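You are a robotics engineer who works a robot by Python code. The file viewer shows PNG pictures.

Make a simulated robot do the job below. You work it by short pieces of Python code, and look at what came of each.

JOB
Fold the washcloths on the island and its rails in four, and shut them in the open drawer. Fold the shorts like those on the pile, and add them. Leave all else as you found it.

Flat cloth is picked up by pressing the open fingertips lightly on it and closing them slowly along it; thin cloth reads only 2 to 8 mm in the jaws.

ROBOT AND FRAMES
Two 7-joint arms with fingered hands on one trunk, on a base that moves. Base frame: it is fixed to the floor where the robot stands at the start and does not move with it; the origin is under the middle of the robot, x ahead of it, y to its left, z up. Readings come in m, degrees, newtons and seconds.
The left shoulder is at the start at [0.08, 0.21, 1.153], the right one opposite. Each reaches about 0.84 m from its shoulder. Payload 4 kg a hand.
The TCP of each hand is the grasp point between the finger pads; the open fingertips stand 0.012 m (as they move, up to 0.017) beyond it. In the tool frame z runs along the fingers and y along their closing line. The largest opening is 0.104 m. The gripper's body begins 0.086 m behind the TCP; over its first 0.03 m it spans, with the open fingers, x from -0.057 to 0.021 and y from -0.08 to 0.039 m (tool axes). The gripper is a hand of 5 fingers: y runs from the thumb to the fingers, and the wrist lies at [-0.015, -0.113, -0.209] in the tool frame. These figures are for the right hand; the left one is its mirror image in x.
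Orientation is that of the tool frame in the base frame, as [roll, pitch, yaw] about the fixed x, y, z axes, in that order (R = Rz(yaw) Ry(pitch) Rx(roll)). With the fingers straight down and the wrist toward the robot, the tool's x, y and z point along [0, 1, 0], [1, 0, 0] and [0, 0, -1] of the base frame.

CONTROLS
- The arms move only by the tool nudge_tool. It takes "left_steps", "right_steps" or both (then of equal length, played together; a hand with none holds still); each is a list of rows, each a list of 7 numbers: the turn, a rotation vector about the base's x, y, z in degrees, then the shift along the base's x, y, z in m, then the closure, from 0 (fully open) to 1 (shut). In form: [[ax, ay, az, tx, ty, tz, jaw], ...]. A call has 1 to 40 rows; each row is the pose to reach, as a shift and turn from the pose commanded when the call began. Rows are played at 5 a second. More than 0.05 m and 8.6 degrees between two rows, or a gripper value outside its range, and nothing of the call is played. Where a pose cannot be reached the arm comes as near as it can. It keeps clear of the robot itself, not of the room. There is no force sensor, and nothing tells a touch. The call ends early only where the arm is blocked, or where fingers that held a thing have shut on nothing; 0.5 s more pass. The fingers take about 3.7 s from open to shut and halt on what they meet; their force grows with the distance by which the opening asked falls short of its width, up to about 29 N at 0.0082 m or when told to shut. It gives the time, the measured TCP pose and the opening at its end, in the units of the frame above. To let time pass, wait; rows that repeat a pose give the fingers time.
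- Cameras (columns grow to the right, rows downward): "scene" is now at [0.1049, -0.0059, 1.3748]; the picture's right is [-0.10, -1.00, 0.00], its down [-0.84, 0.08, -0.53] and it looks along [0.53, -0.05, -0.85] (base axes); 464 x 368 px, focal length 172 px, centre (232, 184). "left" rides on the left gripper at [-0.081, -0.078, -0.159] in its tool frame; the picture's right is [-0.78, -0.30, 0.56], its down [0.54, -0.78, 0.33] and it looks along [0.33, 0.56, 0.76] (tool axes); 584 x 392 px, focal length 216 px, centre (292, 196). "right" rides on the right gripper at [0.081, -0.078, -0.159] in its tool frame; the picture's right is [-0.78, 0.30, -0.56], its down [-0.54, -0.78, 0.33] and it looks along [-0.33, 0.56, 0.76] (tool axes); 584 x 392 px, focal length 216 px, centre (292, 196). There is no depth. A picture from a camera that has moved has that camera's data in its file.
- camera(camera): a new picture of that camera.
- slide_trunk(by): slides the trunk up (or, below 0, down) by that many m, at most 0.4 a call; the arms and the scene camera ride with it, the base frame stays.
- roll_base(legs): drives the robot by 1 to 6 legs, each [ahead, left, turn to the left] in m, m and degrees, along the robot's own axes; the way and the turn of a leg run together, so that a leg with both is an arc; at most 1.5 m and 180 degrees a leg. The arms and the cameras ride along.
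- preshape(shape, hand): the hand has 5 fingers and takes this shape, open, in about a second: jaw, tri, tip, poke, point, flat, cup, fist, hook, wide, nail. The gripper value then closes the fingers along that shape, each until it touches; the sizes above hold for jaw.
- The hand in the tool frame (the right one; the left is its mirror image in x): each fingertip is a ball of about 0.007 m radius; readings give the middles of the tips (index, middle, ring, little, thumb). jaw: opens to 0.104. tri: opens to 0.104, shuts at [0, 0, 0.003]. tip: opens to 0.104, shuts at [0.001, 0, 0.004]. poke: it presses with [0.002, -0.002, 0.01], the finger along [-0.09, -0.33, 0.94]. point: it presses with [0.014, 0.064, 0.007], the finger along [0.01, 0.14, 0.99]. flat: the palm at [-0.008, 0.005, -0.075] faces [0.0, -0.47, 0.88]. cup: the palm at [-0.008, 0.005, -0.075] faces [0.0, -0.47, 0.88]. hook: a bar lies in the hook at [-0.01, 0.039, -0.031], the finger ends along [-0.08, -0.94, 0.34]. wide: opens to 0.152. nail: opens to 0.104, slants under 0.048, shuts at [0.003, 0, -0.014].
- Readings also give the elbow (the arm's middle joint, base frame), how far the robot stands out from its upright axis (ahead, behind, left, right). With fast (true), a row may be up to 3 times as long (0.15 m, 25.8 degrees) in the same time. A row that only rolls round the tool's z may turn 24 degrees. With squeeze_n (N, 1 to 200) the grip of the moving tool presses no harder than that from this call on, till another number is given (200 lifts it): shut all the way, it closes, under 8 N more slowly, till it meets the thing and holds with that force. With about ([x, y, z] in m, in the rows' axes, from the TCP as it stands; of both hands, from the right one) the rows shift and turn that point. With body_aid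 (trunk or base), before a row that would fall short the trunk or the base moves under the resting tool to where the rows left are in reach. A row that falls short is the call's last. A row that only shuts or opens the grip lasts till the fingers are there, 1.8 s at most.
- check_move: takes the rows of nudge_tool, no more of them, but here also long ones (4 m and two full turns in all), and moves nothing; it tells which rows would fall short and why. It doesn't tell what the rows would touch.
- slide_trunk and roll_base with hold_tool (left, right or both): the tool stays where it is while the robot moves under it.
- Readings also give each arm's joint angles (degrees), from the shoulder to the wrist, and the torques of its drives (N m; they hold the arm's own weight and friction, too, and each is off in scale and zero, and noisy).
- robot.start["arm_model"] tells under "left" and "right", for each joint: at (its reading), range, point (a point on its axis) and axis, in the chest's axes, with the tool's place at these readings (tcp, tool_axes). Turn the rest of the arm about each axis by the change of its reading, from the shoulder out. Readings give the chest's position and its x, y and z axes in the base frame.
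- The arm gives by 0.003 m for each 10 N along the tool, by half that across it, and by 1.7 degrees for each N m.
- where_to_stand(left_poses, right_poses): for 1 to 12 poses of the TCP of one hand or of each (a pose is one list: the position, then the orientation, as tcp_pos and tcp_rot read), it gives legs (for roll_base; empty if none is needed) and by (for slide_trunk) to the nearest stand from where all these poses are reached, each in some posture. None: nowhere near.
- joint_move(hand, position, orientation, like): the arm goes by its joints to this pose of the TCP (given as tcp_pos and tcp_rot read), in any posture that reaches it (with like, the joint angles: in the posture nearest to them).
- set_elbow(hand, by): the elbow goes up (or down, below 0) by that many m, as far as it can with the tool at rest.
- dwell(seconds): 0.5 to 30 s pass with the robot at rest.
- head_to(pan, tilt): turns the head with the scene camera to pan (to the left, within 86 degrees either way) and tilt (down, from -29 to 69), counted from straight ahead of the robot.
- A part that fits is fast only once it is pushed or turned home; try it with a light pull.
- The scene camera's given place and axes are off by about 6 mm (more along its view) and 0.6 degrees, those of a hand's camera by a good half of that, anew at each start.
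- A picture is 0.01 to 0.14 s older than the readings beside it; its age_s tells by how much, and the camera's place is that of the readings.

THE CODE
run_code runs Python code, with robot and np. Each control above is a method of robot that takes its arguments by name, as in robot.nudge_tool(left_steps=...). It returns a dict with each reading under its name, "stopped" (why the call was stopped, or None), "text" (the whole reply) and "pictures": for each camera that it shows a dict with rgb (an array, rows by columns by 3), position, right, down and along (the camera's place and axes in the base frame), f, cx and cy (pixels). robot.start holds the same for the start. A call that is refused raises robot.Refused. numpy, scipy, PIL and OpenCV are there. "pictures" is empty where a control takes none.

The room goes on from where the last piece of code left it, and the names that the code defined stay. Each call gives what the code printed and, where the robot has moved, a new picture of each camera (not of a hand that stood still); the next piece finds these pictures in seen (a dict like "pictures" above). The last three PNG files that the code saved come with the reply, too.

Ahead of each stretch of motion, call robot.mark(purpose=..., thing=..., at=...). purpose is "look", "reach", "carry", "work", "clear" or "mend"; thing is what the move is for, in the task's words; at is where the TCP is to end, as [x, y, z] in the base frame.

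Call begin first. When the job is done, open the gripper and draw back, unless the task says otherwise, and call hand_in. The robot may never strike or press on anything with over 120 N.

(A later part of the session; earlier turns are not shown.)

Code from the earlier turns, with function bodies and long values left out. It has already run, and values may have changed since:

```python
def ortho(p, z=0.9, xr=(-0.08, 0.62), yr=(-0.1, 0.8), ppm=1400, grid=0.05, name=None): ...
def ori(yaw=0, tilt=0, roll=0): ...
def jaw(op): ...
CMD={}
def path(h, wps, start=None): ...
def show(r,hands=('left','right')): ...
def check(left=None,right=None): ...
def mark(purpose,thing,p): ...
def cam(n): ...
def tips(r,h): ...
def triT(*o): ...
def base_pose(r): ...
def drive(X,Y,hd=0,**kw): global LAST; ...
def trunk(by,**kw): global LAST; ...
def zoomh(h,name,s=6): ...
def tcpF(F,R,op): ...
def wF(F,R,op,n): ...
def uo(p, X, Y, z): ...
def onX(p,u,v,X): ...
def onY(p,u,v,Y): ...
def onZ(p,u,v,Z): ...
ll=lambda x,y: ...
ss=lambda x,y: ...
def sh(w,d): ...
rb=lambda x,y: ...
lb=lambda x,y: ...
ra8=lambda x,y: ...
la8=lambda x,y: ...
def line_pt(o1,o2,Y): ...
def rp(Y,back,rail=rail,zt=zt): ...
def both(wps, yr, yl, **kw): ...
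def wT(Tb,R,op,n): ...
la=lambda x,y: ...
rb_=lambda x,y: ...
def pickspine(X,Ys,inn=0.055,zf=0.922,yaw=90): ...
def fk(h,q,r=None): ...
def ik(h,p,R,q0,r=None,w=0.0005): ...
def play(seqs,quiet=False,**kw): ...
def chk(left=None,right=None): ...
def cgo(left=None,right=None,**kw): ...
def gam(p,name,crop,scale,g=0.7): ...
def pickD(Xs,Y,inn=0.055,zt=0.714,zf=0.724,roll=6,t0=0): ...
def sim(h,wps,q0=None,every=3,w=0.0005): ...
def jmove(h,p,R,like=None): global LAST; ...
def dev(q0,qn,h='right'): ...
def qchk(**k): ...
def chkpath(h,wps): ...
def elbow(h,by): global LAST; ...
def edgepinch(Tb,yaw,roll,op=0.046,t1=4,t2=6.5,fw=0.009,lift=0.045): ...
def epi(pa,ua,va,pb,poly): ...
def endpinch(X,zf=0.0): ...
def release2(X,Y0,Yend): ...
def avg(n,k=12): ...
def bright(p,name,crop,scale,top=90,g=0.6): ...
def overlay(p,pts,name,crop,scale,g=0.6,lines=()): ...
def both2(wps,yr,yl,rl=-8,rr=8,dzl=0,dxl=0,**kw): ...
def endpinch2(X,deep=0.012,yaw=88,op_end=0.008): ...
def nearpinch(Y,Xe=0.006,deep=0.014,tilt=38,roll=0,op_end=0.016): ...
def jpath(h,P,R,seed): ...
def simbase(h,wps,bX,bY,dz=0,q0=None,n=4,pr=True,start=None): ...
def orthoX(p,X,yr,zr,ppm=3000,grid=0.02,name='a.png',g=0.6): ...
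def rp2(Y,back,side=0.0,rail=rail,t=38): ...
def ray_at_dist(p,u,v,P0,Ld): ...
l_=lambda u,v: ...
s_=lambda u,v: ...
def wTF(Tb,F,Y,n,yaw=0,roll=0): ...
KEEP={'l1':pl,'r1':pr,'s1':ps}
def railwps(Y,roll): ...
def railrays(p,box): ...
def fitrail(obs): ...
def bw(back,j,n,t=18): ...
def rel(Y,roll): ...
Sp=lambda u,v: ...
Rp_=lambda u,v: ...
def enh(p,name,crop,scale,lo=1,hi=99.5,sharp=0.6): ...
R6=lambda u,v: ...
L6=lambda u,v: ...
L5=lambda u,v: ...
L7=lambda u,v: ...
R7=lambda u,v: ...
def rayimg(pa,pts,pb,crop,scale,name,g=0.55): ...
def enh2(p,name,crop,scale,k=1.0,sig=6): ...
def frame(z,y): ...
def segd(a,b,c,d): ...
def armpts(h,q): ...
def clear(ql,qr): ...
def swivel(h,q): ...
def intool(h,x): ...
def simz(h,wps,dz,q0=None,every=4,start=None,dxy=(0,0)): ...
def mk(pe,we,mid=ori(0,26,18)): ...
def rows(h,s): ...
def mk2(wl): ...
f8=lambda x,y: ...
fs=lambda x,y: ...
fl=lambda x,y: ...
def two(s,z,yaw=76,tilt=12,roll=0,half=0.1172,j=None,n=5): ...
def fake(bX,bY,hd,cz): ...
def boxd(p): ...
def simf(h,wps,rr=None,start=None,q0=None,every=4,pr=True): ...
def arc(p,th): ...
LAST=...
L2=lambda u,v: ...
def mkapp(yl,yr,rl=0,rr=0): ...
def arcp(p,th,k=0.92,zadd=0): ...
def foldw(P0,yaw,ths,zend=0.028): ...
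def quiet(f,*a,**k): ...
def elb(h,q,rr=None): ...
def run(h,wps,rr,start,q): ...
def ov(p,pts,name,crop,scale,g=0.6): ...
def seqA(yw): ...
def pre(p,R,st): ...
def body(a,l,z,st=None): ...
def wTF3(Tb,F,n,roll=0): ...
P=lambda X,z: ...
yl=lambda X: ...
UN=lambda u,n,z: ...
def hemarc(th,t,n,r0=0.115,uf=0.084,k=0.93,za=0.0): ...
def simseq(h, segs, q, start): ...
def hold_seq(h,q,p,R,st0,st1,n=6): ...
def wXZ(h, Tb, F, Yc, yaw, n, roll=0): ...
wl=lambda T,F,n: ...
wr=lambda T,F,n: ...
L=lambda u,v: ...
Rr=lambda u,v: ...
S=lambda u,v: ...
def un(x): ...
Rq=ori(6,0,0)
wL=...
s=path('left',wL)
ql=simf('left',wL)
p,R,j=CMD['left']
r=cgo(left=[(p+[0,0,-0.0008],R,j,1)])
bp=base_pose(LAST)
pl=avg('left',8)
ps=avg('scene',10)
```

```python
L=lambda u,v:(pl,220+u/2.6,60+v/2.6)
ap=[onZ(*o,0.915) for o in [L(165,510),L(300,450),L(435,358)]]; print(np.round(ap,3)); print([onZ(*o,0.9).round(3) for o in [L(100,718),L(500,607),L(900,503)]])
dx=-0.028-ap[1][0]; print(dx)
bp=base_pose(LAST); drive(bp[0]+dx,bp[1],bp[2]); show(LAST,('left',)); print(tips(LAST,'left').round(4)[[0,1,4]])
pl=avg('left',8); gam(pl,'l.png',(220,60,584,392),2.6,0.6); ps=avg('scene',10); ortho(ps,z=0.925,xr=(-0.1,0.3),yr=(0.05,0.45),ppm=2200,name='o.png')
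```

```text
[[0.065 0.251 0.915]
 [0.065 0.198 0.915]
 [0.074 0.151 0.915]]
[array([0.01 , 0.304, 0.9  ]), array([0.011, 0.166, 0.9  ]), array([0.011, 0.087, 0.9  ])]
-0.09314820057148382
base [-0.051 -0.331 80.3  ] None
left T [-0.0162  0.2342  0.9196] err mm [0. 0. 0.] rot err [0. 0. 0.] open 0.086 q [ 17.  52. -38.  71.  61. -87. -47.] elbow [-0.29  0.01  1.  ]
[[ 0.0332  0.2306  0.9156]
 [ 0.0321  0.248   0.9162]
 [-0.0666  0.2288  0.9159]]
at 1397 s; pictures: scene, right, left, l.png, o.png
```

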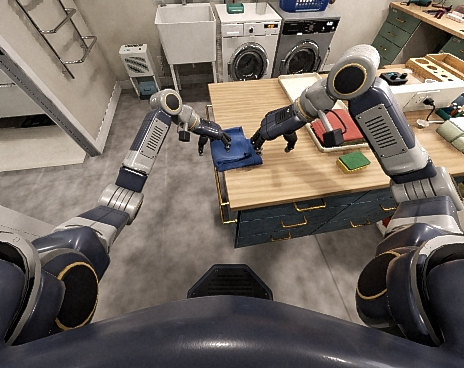

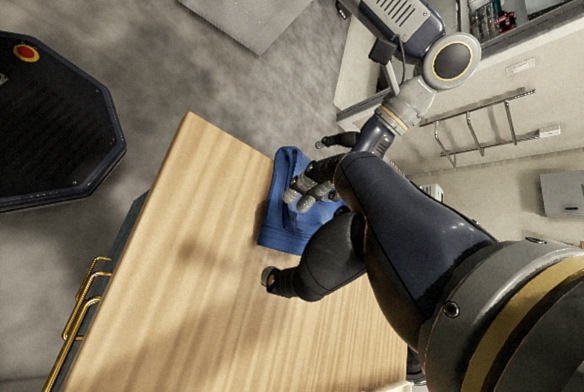

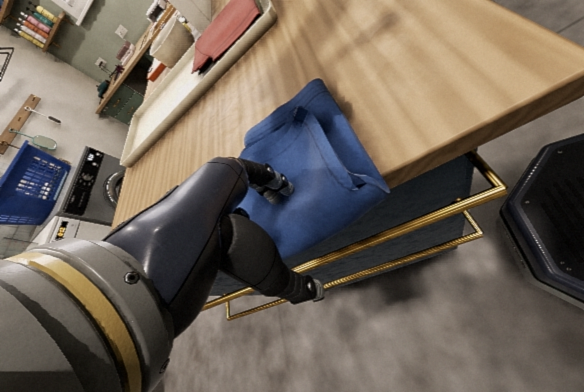

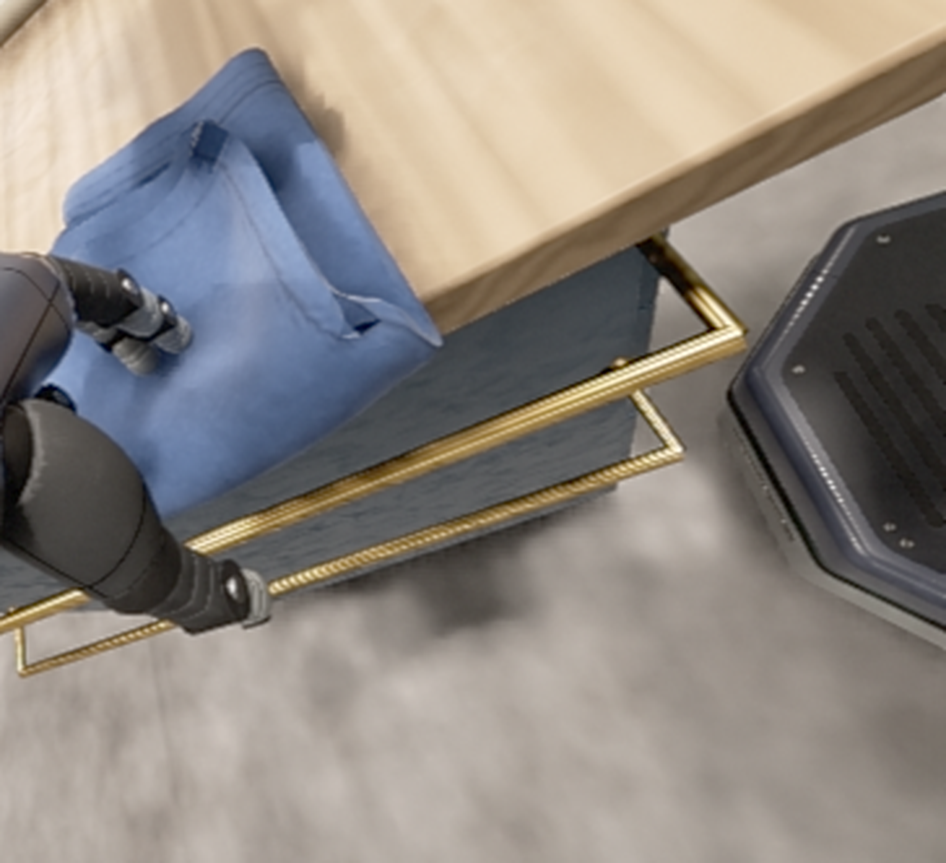

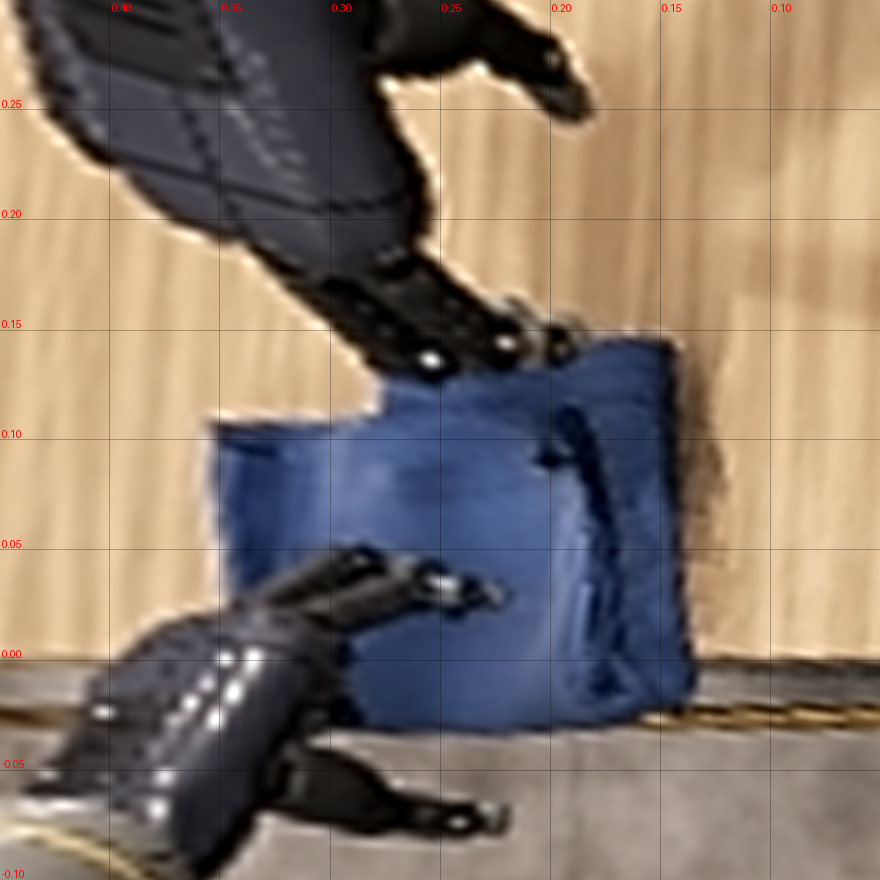

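```python
YL,YR=0.303,0.196
p,R,j=CMD['left']
aL=[(p+[0,0,0.03],R,jaw(0.086),3),wl((-0.068,0.925),(0.025,0.975),6),wl((-0.062,0.884),(0.008,0.953),6)]
aR=[(None,None,None,3),((0.08,0.15,1.035),ori(170,-22,-12),jaw(0.066),6),wr((0.012,1.0),(-0.054,0.94),6),wr((0.008,0.952),(-0.052,0.882),5)]
ql=simf('left',aL,every=6); qr=simf('right',aR,every=5); print(clear(ql,qr))
ql2=quiet(simf,'left',aL[:2]); qr2=quiet(simf,'right',aR[:2]); print(clear(ql2,qr2).min())
mark('reach','shorts',(0.005,0.25,0.92)); r=cgo(left=aL,right=aR); show(r)
pl=avg('left',8); gam(pl,'l.png',(200,100,480,340),3.3,0.55); pr_=avg('right',6); gam(pr_,'r.png',(120,100,440,392),3,0.6); ps=avg('scene',8); gam(ps,'s.png',(160,100,310,200),6,0.7)
```

```text
5 [-0.02  0.27  0.95] [ 18.  53. -30.  64.  70. -84. -57.] 0.0 elb(chest) [ 0.29  0.29 -0.19] clr 0.285
11 [-0.03  0.3   0.94] [ 18.  49. -19.  50.  86. -79. -80.] 0.0 elb(chest) [ 0.28  0.28 -0.21] clr 0.279
14 [-0.03  0.3   0.92] [ 18.  47. -15.  44.  93. -80. -89.] 0.0 elb(chest) [ 0.27  0.28 -0.22] clr 0.273
left min arm-to-island 0.264 row 0 ikerr 0.0
4 [0.14 0.1  1.05] [ 36.  77. -60. 100.  83. -95. -33.] 0.0 elb(chest) [ 0.3  -0.4  -0.08] clr 0.236
9 [0.06 0.16 1.03] [ 14.  84. -68.  81.  77. -95. -34.] 0.0 elb(chest) [ 0.36 -0.3  -0.04] clr 0.258
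14 [-0.02  0.2   0.97] [-14.  86. -80.  51.  70. -94. -39.] 0.0 elb(chest) [ 0.37 -0.16 -0.02] clr 0.27
19 [-0.02  0.2   0.92] [-20.  82. -85.  43.  66. -92. -40.] 0.0 elb(chest) [ 0.36 -0.13 -0.04] clr 0.245
right min arm-to-island 0.232 row 0 ikerr 0.0
[[0.4  0.3  0.29 0.23]
 [0.45 0.22 0.2  0.2 ]
 [0.41 0.22 0.1  0.24]
 [0.41 0.18 0.13 0.17]]
0.2
left T [-0.0298  0.2998  0.9207] err mm [-0.4 -0.  -0.3] rot err [0.1 0.1 0.3] open 0.086 q [ 18.  46. -15.  46.  92. -80. -88.] elbow [-0.27 -0.02  0.97]
right T [-0.0251  0.1973  0.9192] err mm [-0.5  0.2 -0. ] rot err [-0.2  0.2  0.1] open 0.076 q [-19.  82. -84.  45.  66. -93. -40.] elbow [0.14 0.01 1.15]
left T [-0.0298  0.2998  0.9207] err mm [-0.4 -0.  -0.3] rot err [0.1 0.1 0.3] open 0.086 q [ 18.  46. -15.  46.  92. -80. -88.] elbow [-0.27 -0.02  0.97]
right T [-0.0251  0.1973  0.9192] err mm [-0.5  0.2 -0. ] rot err [-0.2  0.2  0.1] open 0.076 q [-19.  82. -84.  45.  66. -93. -40.] elbow [0.14 0.01 1.15]
at 1402 s; pictures: scene, right, left, l.png, r.png, s.png
```

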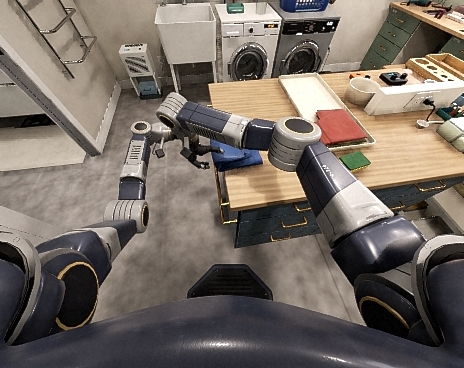

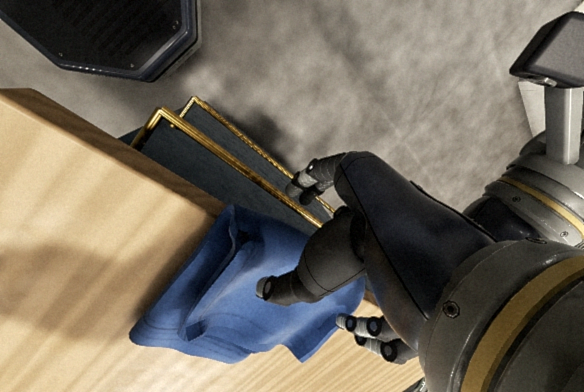

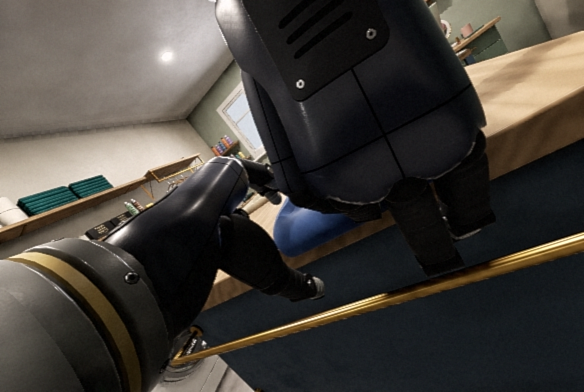

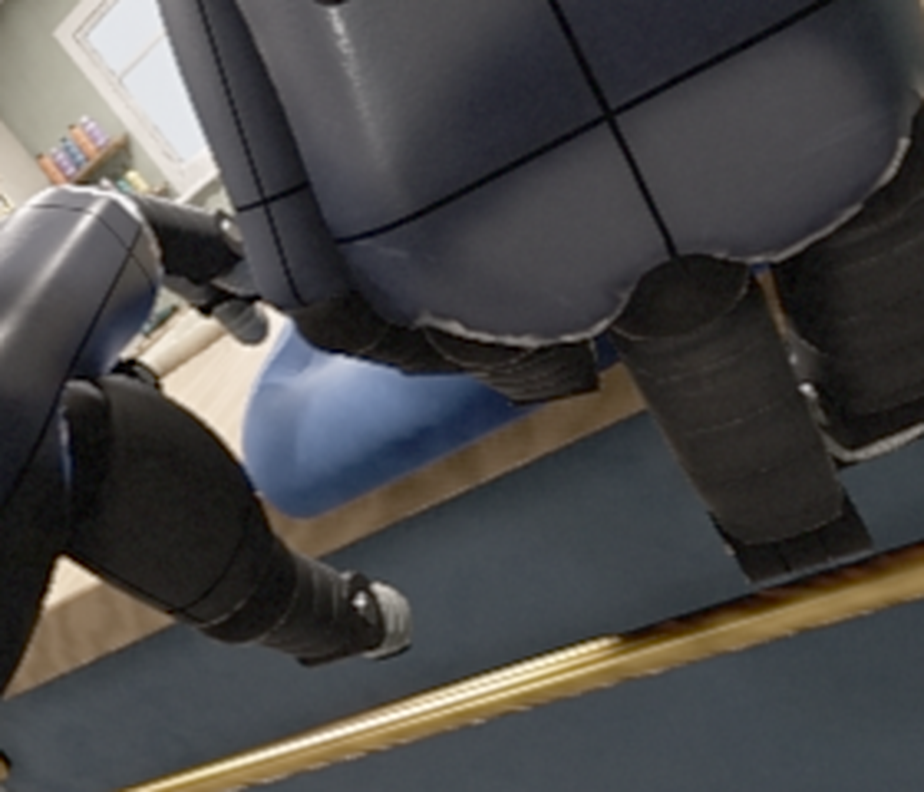

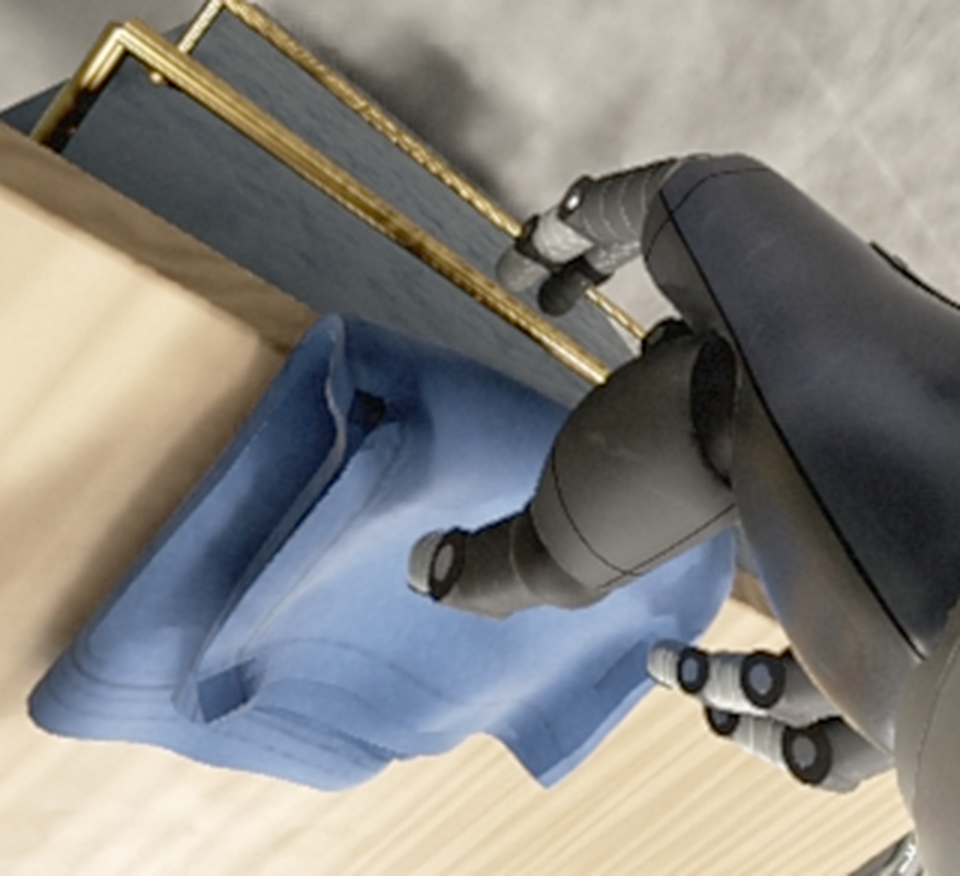

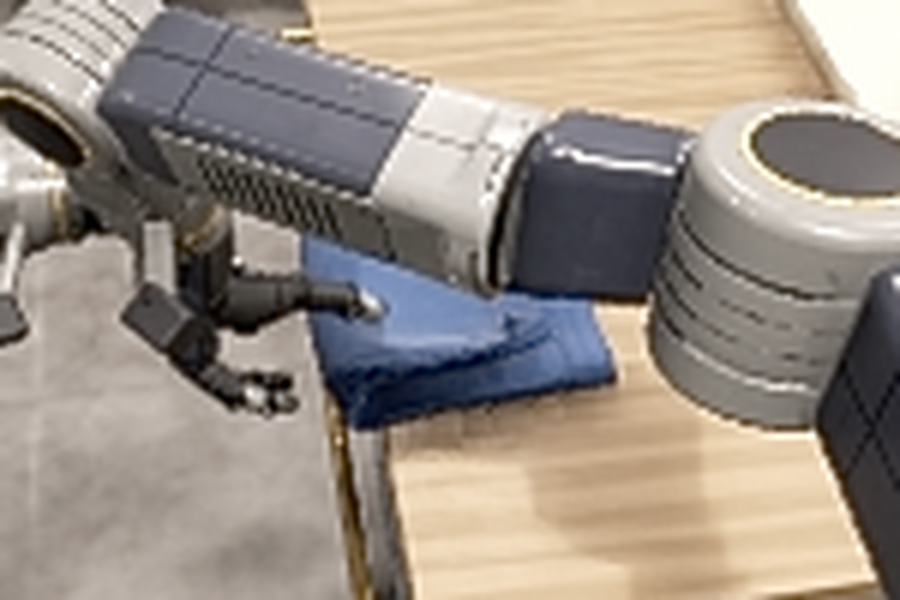

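```python
L=lambda u,v:(pl,200+u/3.3,100+v/3.3); Rr=lambda u,v:(pr_,120+u/3,100+v/3)
for uv in [(245,445),(275,505),(310,517),(420,468),(530,412)]: print(uv,onX(*L(*uv),-0.012).round(3))
for uv in [(330,314),(450,352),(570,410)]: print(uv,onZ(*Rr(*uv),0.9).round(3))
print('leg inner edges',onZ(*Rr(345,440),0.925).round(3),onZ(*Rr(380,425),0.932).round(3),'outer',onZ(*Rr(733,580),0.92).round(3))
bR=[wr((0.046,0.95),(-0.014,0.879),5),wr((0.040,0.951),(-0.012,0.894),3),wr((0.036,0.953),(-0.008,0.907),3),wr((0.037,0.951),(-0.001,0.911),3)]
bL=[wl((-0.014,0.878),(0.05,0.95),5),wl((-0.013,0.894),(0.044,0.952),3),wl((-0.008,0.908),(0.04,0.953),3),wl((0.001,0.912),(0.042,0.952),3)]
r=cgo(left=bL,right=bR); show(r)
for h in ('left','right'): print(tips(r,h).round(4)[[0,1,4]])
pl=avg('left',8); gam(pl,'l.png',(200,100,480,340),3.3,0.55); pr_=avg('right',6); gam(pr_,'r.png',(120,100,440,392),3,0.6); ps=avg('scene',8); gam(ps,'s.png',(160,100,310,200),6,0.7)
```

```text
(245, 445) [-0.012  0.329  0.925]
(275, 505) [-0.012  0.335  0.903]
(310, 517) [-0.012  0.327  0.894]
(420, 468) [-0.012  0.286  0.892]
(530, 412) [-0.012  0.25   0.893]
(330, 314) [-0.013  0.143  0.9  ]
(450, 352) [-0.023  0.18   0.9  ]
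(570, 410) [-0.029  0.229  0.9  ]
leg inner edges [0.005 0.162 0.925] [-0.008  0.163  0.932] outer [-0.015  0.331  0.92 ]
left T [0.0187 0.3059 0.9346] err mm [-0.4  0.2  0.1] rot err [-0.2 -0.2  0.1] open 0.0375 q [ 12.  48. -14.  45.  91. -75. -86.] elbow [-0.25 -0.01  0.98]
right T [0.0146 0.1947 0.9339] err mm [-0.8  1.   0.5] rot err [-0.1 -0.1  0.1] open 0.039 q [ -9.  82. -83.  56.  67. -94. -39.] elbow [0.2  0.01 1.15]
left T [0.0187 0.3059 0.9346] err mm [-0.4  0.2  0.1] rot err [-0.2 -0.2  0.1] open 0.0375 q [ 12.  48. -14.  45.  91. -75. -86.] elbow [-0.25 -0.01  0.98]
right T [0.0146 0.1947 0.9339] err mm [-0.8  1.   0.5] rot err [-0.1 -0.1  0.1] open 0.039 q [ -9.  82. -83.  56.  67. -94. -39.] elbow [0.2  0.01 1.15]
[[0.039  0.2995 0.9505]
 [0.0369 0.318  0.9494]
 [0.0038 0.3036 0.917 ]]
[[ 0.0003  0.1888  0.9112]
 [-0.001   0.2055  0.914 ]
 [ 0.0345  0.1944  0.9508]]
at 1405 s; pictures: scene, right, left, l.png, r.png, s.png
```

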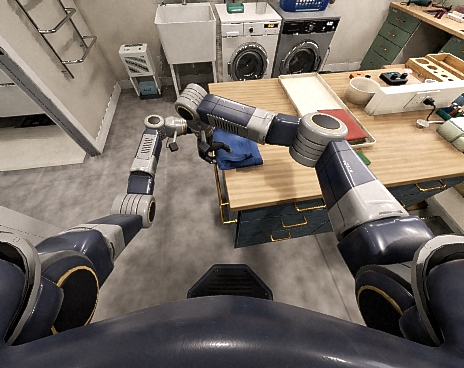

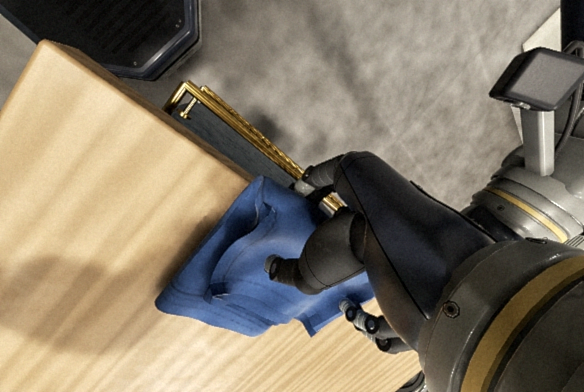

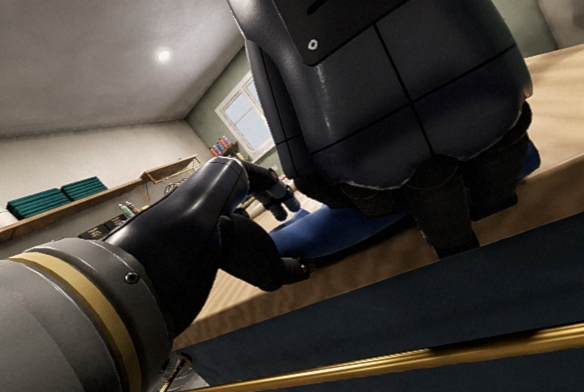

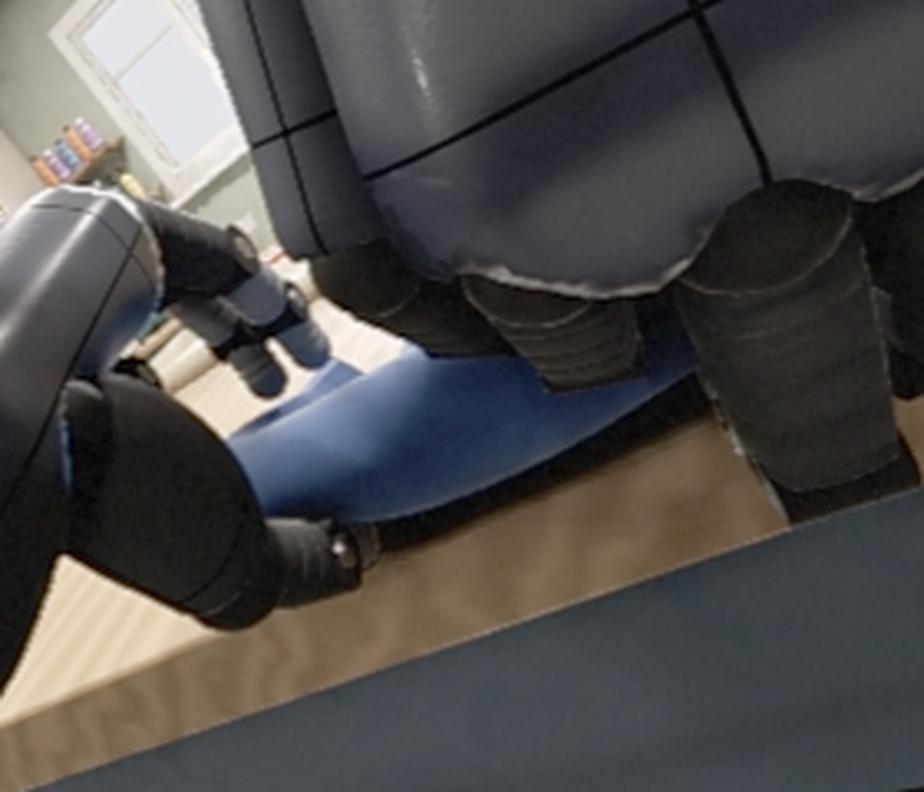

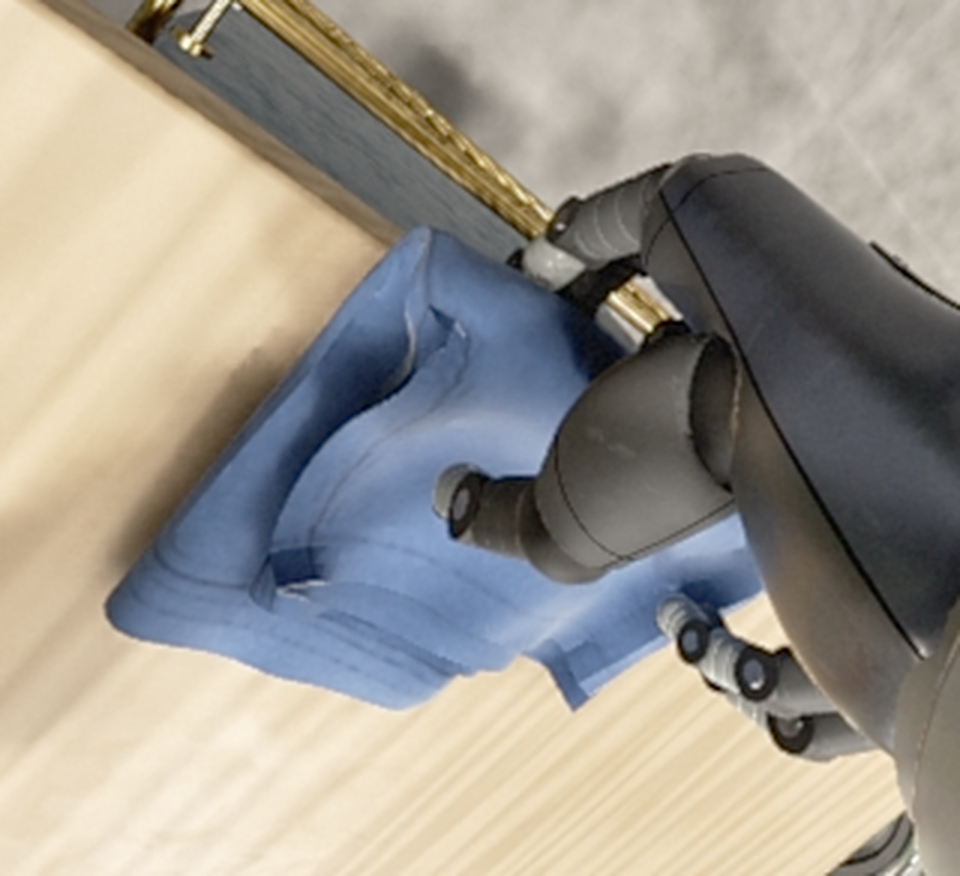

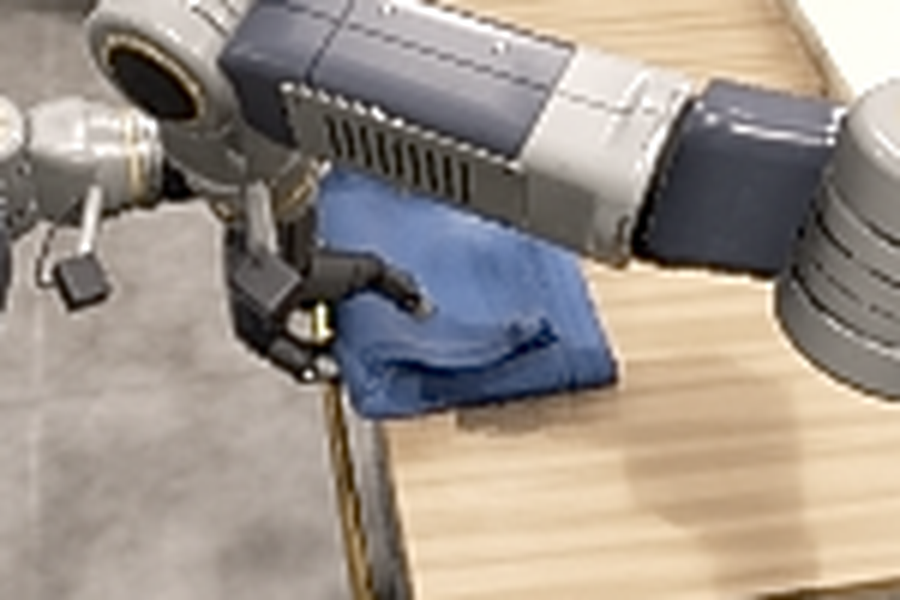

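```python
cl=wl((0.005,0.912),(0.005+0.027*np.cos(np.radians(43)),0.912+0.027*np.sin(np.radians(43))),6)
cr=wr((0.005+0.027*np.cos(np.radians(45)),0.9115+0.027*np.sin(np.radians(45))),(0.005,0.9115),6)
r=cgo(left=[cl,(cl[0]+[0,0,0.0005],cl[1],1,2),(None,None,1,2)],right=[cr,(cr[0]+[0,0,0.0005],cr[1],1,2),(None,None,1,2)]); show(r)
for h in ('left','right'): print(tips(r,h).round(4)[[0,1,4]])
pl=avg('left',8); gam(pl,'l.png',(200,100,480,340),3.3,0.55); pr_=avg('right',6); gam(pr_,'r.png',(120,100,440,392),3,0.6); ps=avg('scene',8); gam(ps,'s.png',(160,100,310,200),6,0.7)
```

```text
left T [0.0127 0.3054 0.924 ] err mm [ 0.2  0.5 -0.3] rot err [ 0.1 -0.1  0.1] open 0.0077 q [ 13.  48. -17.  44.  92. -75. -87.] elbow [-0.26 -0.01  0.98]
right T [0.0118 0.1946 0.9243] err mm [-0.3  0.7  0.3] rot err [-0.3 -0.2  0. ] open 0.012 q [ -8.  81. -83.  56.  66. -92. -39.] elbow [0.2  0.01 1.14]
left T [0.0127 0.3054 0.924 ] err mm [ 0.2  0.5 -0.3] rot err [ 0.1 -0.1  0.1] open 0.0077 q [ 13.  48. -17.  44.  92. -75. -87.] elbow [-0.26 -0.01  0.98]
right T [0.0118 0.1946 0.9243] err mm [-0.3  0.7  0.3] rot err [-0.3 -0.2  0. ] open 0.012 q [ -8.  81. -83.  56.  66. -92. -39.] elbow [0.2  0.01 1.14]
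[[0.0234 0.2972 0.9287]
 [0.0206 0.3146 0.927 ]
 [0.0078 0.3041 0.9165]]
[[0.0071 0.1878 0.9142]
 [0.0042 0.2044 0.9165]
 [0.0195 0.1934 0.9299]]
at 1410 s; pictures: scene, right, left, l.png, r.png, s.png
```

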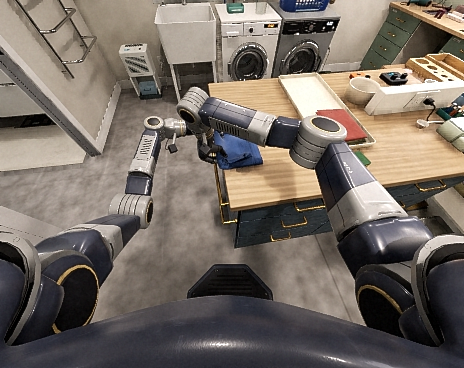

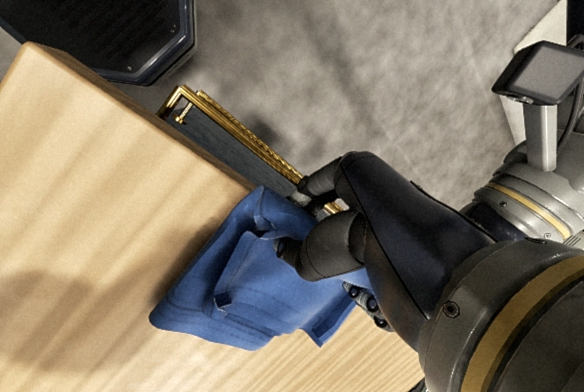

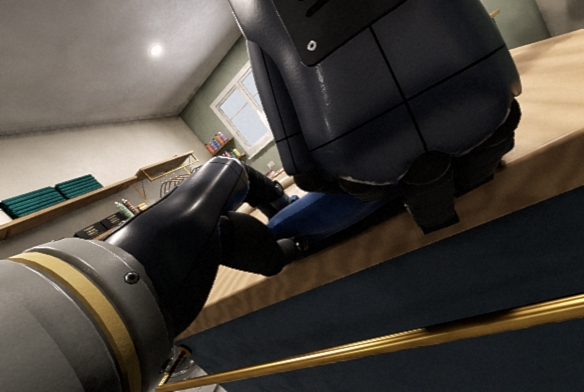

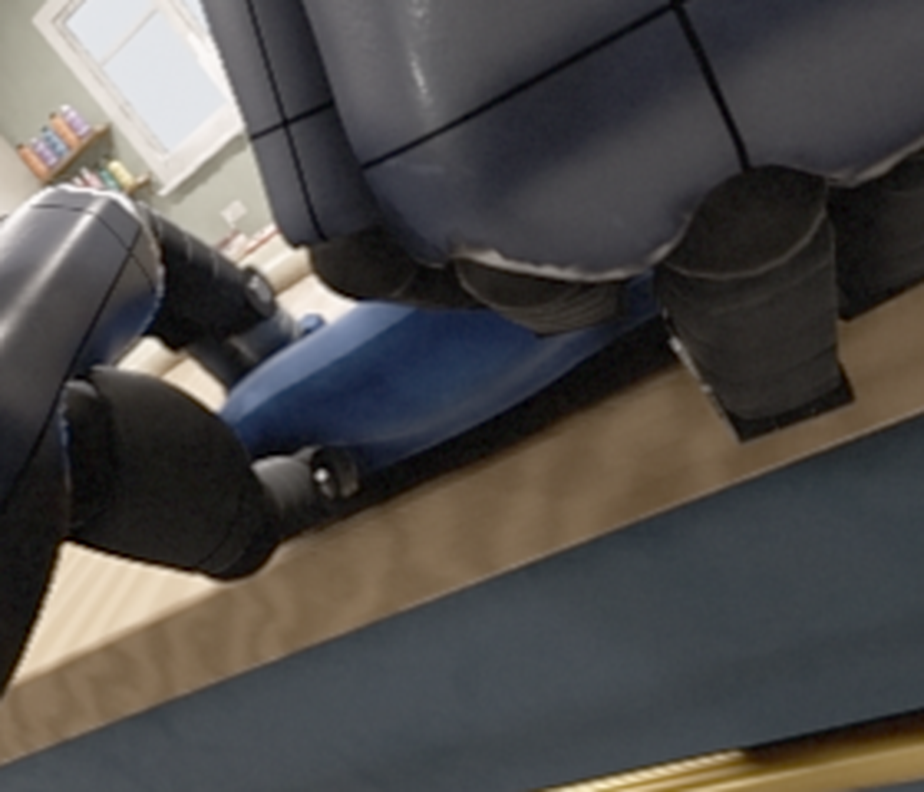

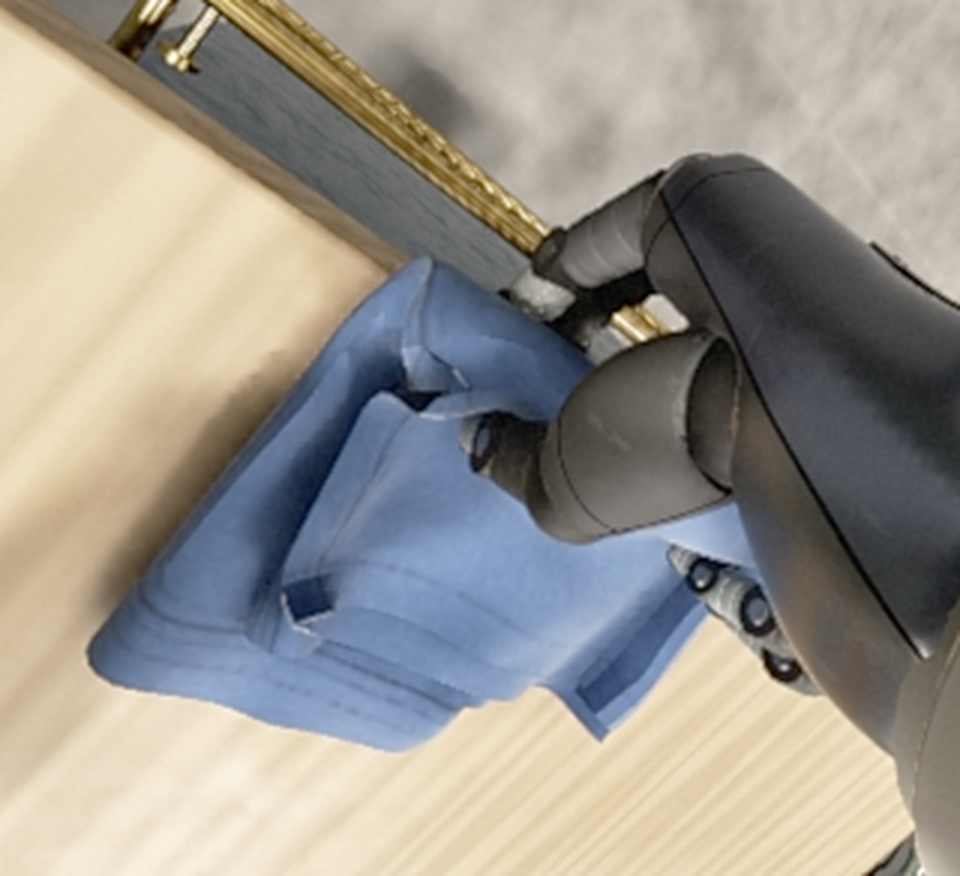

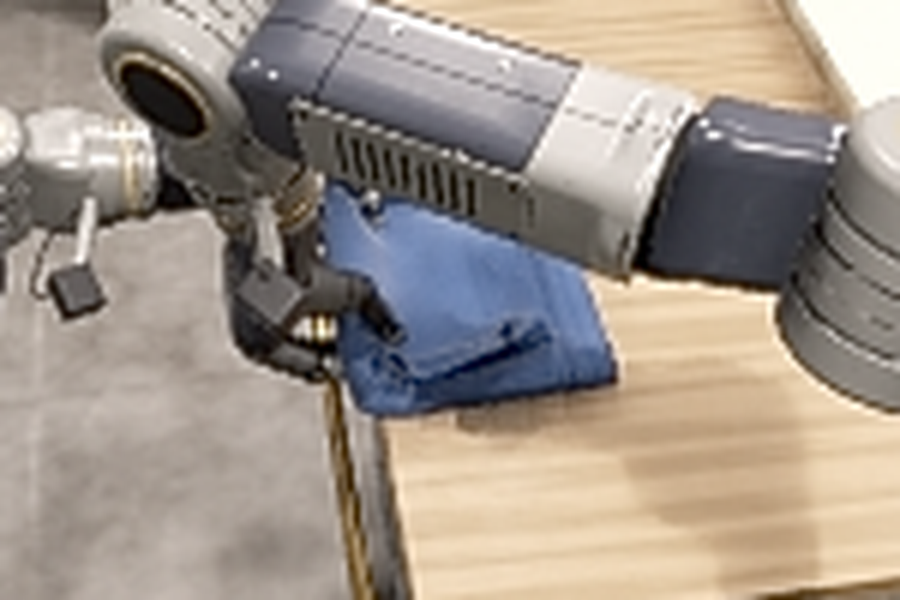

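```python
ps=avg('scene',12); gam(ps,'s.png',(270,50,464,190),5,0.9); KEEP['ps_pick']=ps
```

```text
at 1410 s; pictures: s.png
```

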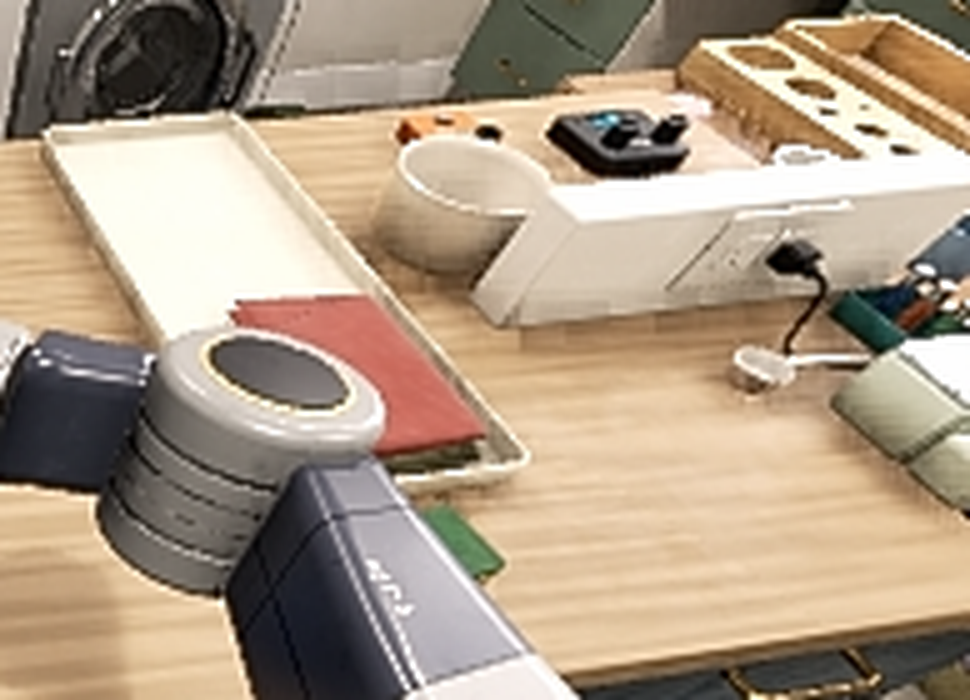

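```python
S=lambda u,v:(ps,270+u/5,50+v/5)
b0=onZ(*S(502,326),0.9); print('block corner',b0.round(3),'back',onZ(*S(470,297),0.9).round(3),'along',onZ(*S(810,300),0.9).round(3),'top',onY(*S(580,220),b0[1]).round(3))
print('bowl foot',onZ(*S(430,272),0.9).round(3),'spoon',onZ(*S(760,385),0.9).round(3),'green thing',onZ(*S(835,410),0.9).round(3),onZ(*S(965,510),0.9).round(3))
print('tray',[onZ(*S(*uv),0.928).round(3) for uv in [(528,455),(232,115),(45,128)]],'red',[onZ(*S(*uv),0.934).round(3) for uv in [(487,432),(366,295),(237,301)]])
bp=base_pose(LAST); S1=(bp[0],bp[1],bp[2],1.195)
def lay(h,dx=0,yl=10,rl=8):
    pts=[(0.37,1.095,0),(0.405,1.066,.15),(0.445,1.036,.35),(0.48,1.012,.55),(0.513,0.987,.8),(0.542,0.963,1)]
    if h=='left': return [((x-0.005+dx,0.365,z),ori(yl,10-27*s,rl),1,3) for x,z,s in pts]
    return [((x+0.005+dx,0.255,z),ori(172,-6+32*s,-12),1,3) for x,z,s in pts]
qL=np.array([2.,69,-31,47,63,-77,-49]);qR=np.array([22.,73,-63,76,82,-82,-52])
for st in [(0.42,-0.32,80),(0.47,-0.32,76),(0.45,-0.32,70),(0.52,-0.32,72),(0.52,-0.32,80),(0.45,-0.32,62)]:
    rr,_=fake(*st,1.195); out=[]
    for h,q in (('left',qL),('right',qR)):
        w=lay(h); q0,e0=ik(h,np.array(w[0][0]),w[0][1],q,r=rr); q1,e,c,Q=run(h,w[1:],rr,(np.array(w[0][0]),w[0][1],1),q0); out.append((h,round(max(e,e0),3),c,q0.round(0).tolist(),q1.round(0).tolist()))
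    print(st); [print('   ',o) for o in out]
```

```text
block corner [0.727 0.361 0.9  ] back [0.722 0.406 0.9  ] along [1.043 0.348 0.9  ] top [0.721 0.361 1.003]
bowl foot [0.705 0.45  0.9  ] spoon [0.905 0.248 0.9  ] green thing [0.946 0.208 0.9  ] [0.957 0.089 0.9  ]
tray [array([0.612, 0.179, 0.928]), array([0.604, 0.716, 0.928]), array([0.389, 0.724, 0.928])] red [array([0.587, 0.203, 0.934]), array([0.581, 0.383, 0.934]), array([0.462, 0.394, 0.934])]
(0.42, -0.32, 80)
    ('left', np.float64(0.024), np.float64(0.208), [20.0, 78.0, -25.0, 47.0, 69.0, -92.0, -60.0], [-15.0, 89.0, -41.0, 2.0, 54.0, -72.0, -59.0])
    ('right', np.float64(0.0), np.float64(0.139), [-9.0, 92.0, -61.0, 47.0, 82.0, -81.0, -42.0], [24.0, 56.0, -49.0, 62.0, 97.0, -72.0, -77.0])
(0.47, -0.32, 76)
    ('left', np.float64(0.0), np.float64(0.191), [31.0, 76.0, -22.0, 50.0, 70.0, -97.0, -63.0], [2.0, 79.0, -41.0, 30.0, 52.0, -83.0, -53.0])
    ('right', np.float64(0.0), np.float64(0.143), [-25.0, 95.0, -62.0, 30.0, 82.0, -78.0, -46.0], [13.0, 58.0, -50.0, 60.0, 96.0, -66.0, -75.0])
(0.45, -0.32, 70)
    ('left', np.float64(0.0), np.float64(0.176), [37.0, 73.0, -21.0, 57.0, 68.0, -99.0, -59.0], [10.0, 76.0, -40.0, 38.0, 50.0, -86.0, -49.0])
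    ('right', np.float64(0.0), np.float64(0.155), [-33.0, 97.0, -62.0, 21.0, 83.0, -78.0, -54.0], [5.0, 61.0, -47.0, 51.0, 98.0, -69.0, -80.0])
(0.52, -0.32, 72)
    ('left', np.float64(0.0), np.float64(0.177), [41.0, 76.0, -20.0, 51.0, 70.0, -102.0, -67.0], [16.0, 73.0, -39.0, 45.0, 51.0, -90.0, -52.0])
    ('right', np.float64(0.024), np.float64(0.151), [-46.0, 101.0, -63.0, 2.0, 82.0, -73.0, -58.0], [1.0, 60.0, -50.0, 55.0, 95.0, -62.0, -73.0])
(0.52, -0.32, 80)
    ('left', np.float64(0.0), np.float64(0.2), [29.0, 80.0, -22.0, 42.0, 71.0, -98.0, -69.0], [3.0, 79.0, -41.0, 30.0, 53.0, -84.0, -57.0])
    ('right', np.float64(0.0), np.float64(0.133), [-28.0, 96.0, -63.0, 25.0, 80.0, -76.0, -44.0], [15.0, 56.0, -52.0, 65.0, 93.0, -61.0, -68.0])
(0.45, -0.32, 62)
    ('left', np.float64(0.0), np.float64(0.157), [47.0, 70.0, -18.0, 63.0, 68.0, -104.0, -58.0], [22.0, 70.0, -38.0, 50.0, 47.0, -91.0, -46.0])
    ('right', np.float64(0.047), np.float64(0.173), [-48.0, 101.0, -61.0, 2.0, 83.0, -74.0, -65.0], [-9.0, 67.0, -44.0, 37.0, 100.0, -70.0, -87.0])
at 1410 s; pictures: none, as the robot has not moved
```

```python
upL=[((0.022,0.306,0.962),ori(7,34,1),1,4),((0.05,0.318,1.025),ori(9,20,5),1,5),((0.055,0.354,1.098),ori(10,10,8),1,6)]
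upR=[((0.022,0.196,0.962),ori(174,-34,-12),1,4),((0.053,0.208,1.025),ori(173,-18,-12),1,5),((0.065,0.244,1.098),ori(172,-6,-12),1,6)]
ql=simf('left',upL); qr=simf('right',upR); print(clear(ql,qr).min())
mark('carry','shorts',(0.542,0.31,0.963)); r=cgo(left=upL,right=upR); show(r)
pl=avg('left',8); gam(pl,'l.png',(200,100,584,392),2.5,0.55); pr_=avg('right',6); gam(pr_,'r.png',(60,60,440,392),2.5,0.6); ps=avg('scene',8); gam(ps,'s.png',(160,50,310,190),6,0.7)
```

```text
3 [0.02 0.31 0.96] [ 13.  52. -22.  52.  84. -74. -73.] 0.0 elb(chest) [ 0.3   0.27 -0.2 ] clr 0.256
7 [0.05 0.31 1.01] [ 10.  61. -28.  55.  73. -73. -56.] 0.0 elb(chest) [ 0.33  0.26 -0.16] clr 0.279
11 [0.05 0.34 1.07] [  6.  75. -30.  46.  69. -77. -51.] 0.0 elb(chest) [ 0.36  0.25 -0.09] clr 0.31
14 [0.06 0.35 1.1 ] [  3.  84. -32.  37.  67. -79. -51.] 0.0 elb(chest) [ 0.37  0.24 -0.05] clr 0.328
left min arm-to-island 0.238 row 0 ikerr 0.0
3 [0.02 0.2  0.96] [  0.  82. -76.  64.  71. -90. -39.] 0.0 elb(chest) [ 0.37 -0.23 -0.05] clr 0.249
7 [0.05 0.2  1.01] [ 11.  83. -68.  70.  77. -89. -43.] 0.0 elb(chest) [ 0.37 -0.28 -0.04] clr 0.249
11 [0.06 0.23 1.07] [ 13.  86. -60.  64.  83. -90. -49.] 0.0 elb(chest) [ 0.37 -0.29 -0.03] clr 0.266
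14 [0.06 0.24 1.1 ] [ 13.  88. -56.  59.  86. -89. -52.] 0.0 elb(chest) [ 0.37 -0.29 -0.02] clr 0.272
right min arm-to-island 0.243 row 0 ikerr 0.0
0.11
left T [0.0549 0.3542 1.0976] err mm [-0.1  0.2 -0.4] rot err [ 0.1 -0.2  0.2] open 0.0043 q [  3.  83. -30.  38.  66. -79. -50.] elbow [-0.22  0.08  1.14]
right T [0.0647 0.2445 1.0976] err mm [-0.3  0.5 -0.4] rot err [0.1 0.  0. ] open 0.0057 q [ 13.  88. -57.  60.  87. -89. -51.] elbow [ 0.3  -0.02  1.18]
left T [0.0549 0.3542 1.0976] err mm [-0.1  0.2 -0.4] rot err [ 0.1 -0.2  0.2] open 0.0043 q [  3.  83. -30.  38.  66. -79. -50.] elbow [-0.22  0.08  1.14]
right T [0.0647 0.2445 1.0976] err mm [-0.3  0.5 -0.4] rot err [0.1 0.  0. ] open 0.0057 q [ 13.  88. -57.  60.  87. -89. -51.] elbow [ 0.3  -0.02  1.18]
at 1417 s; pictures: scene, right, left, l.png, r.png, s.png
```

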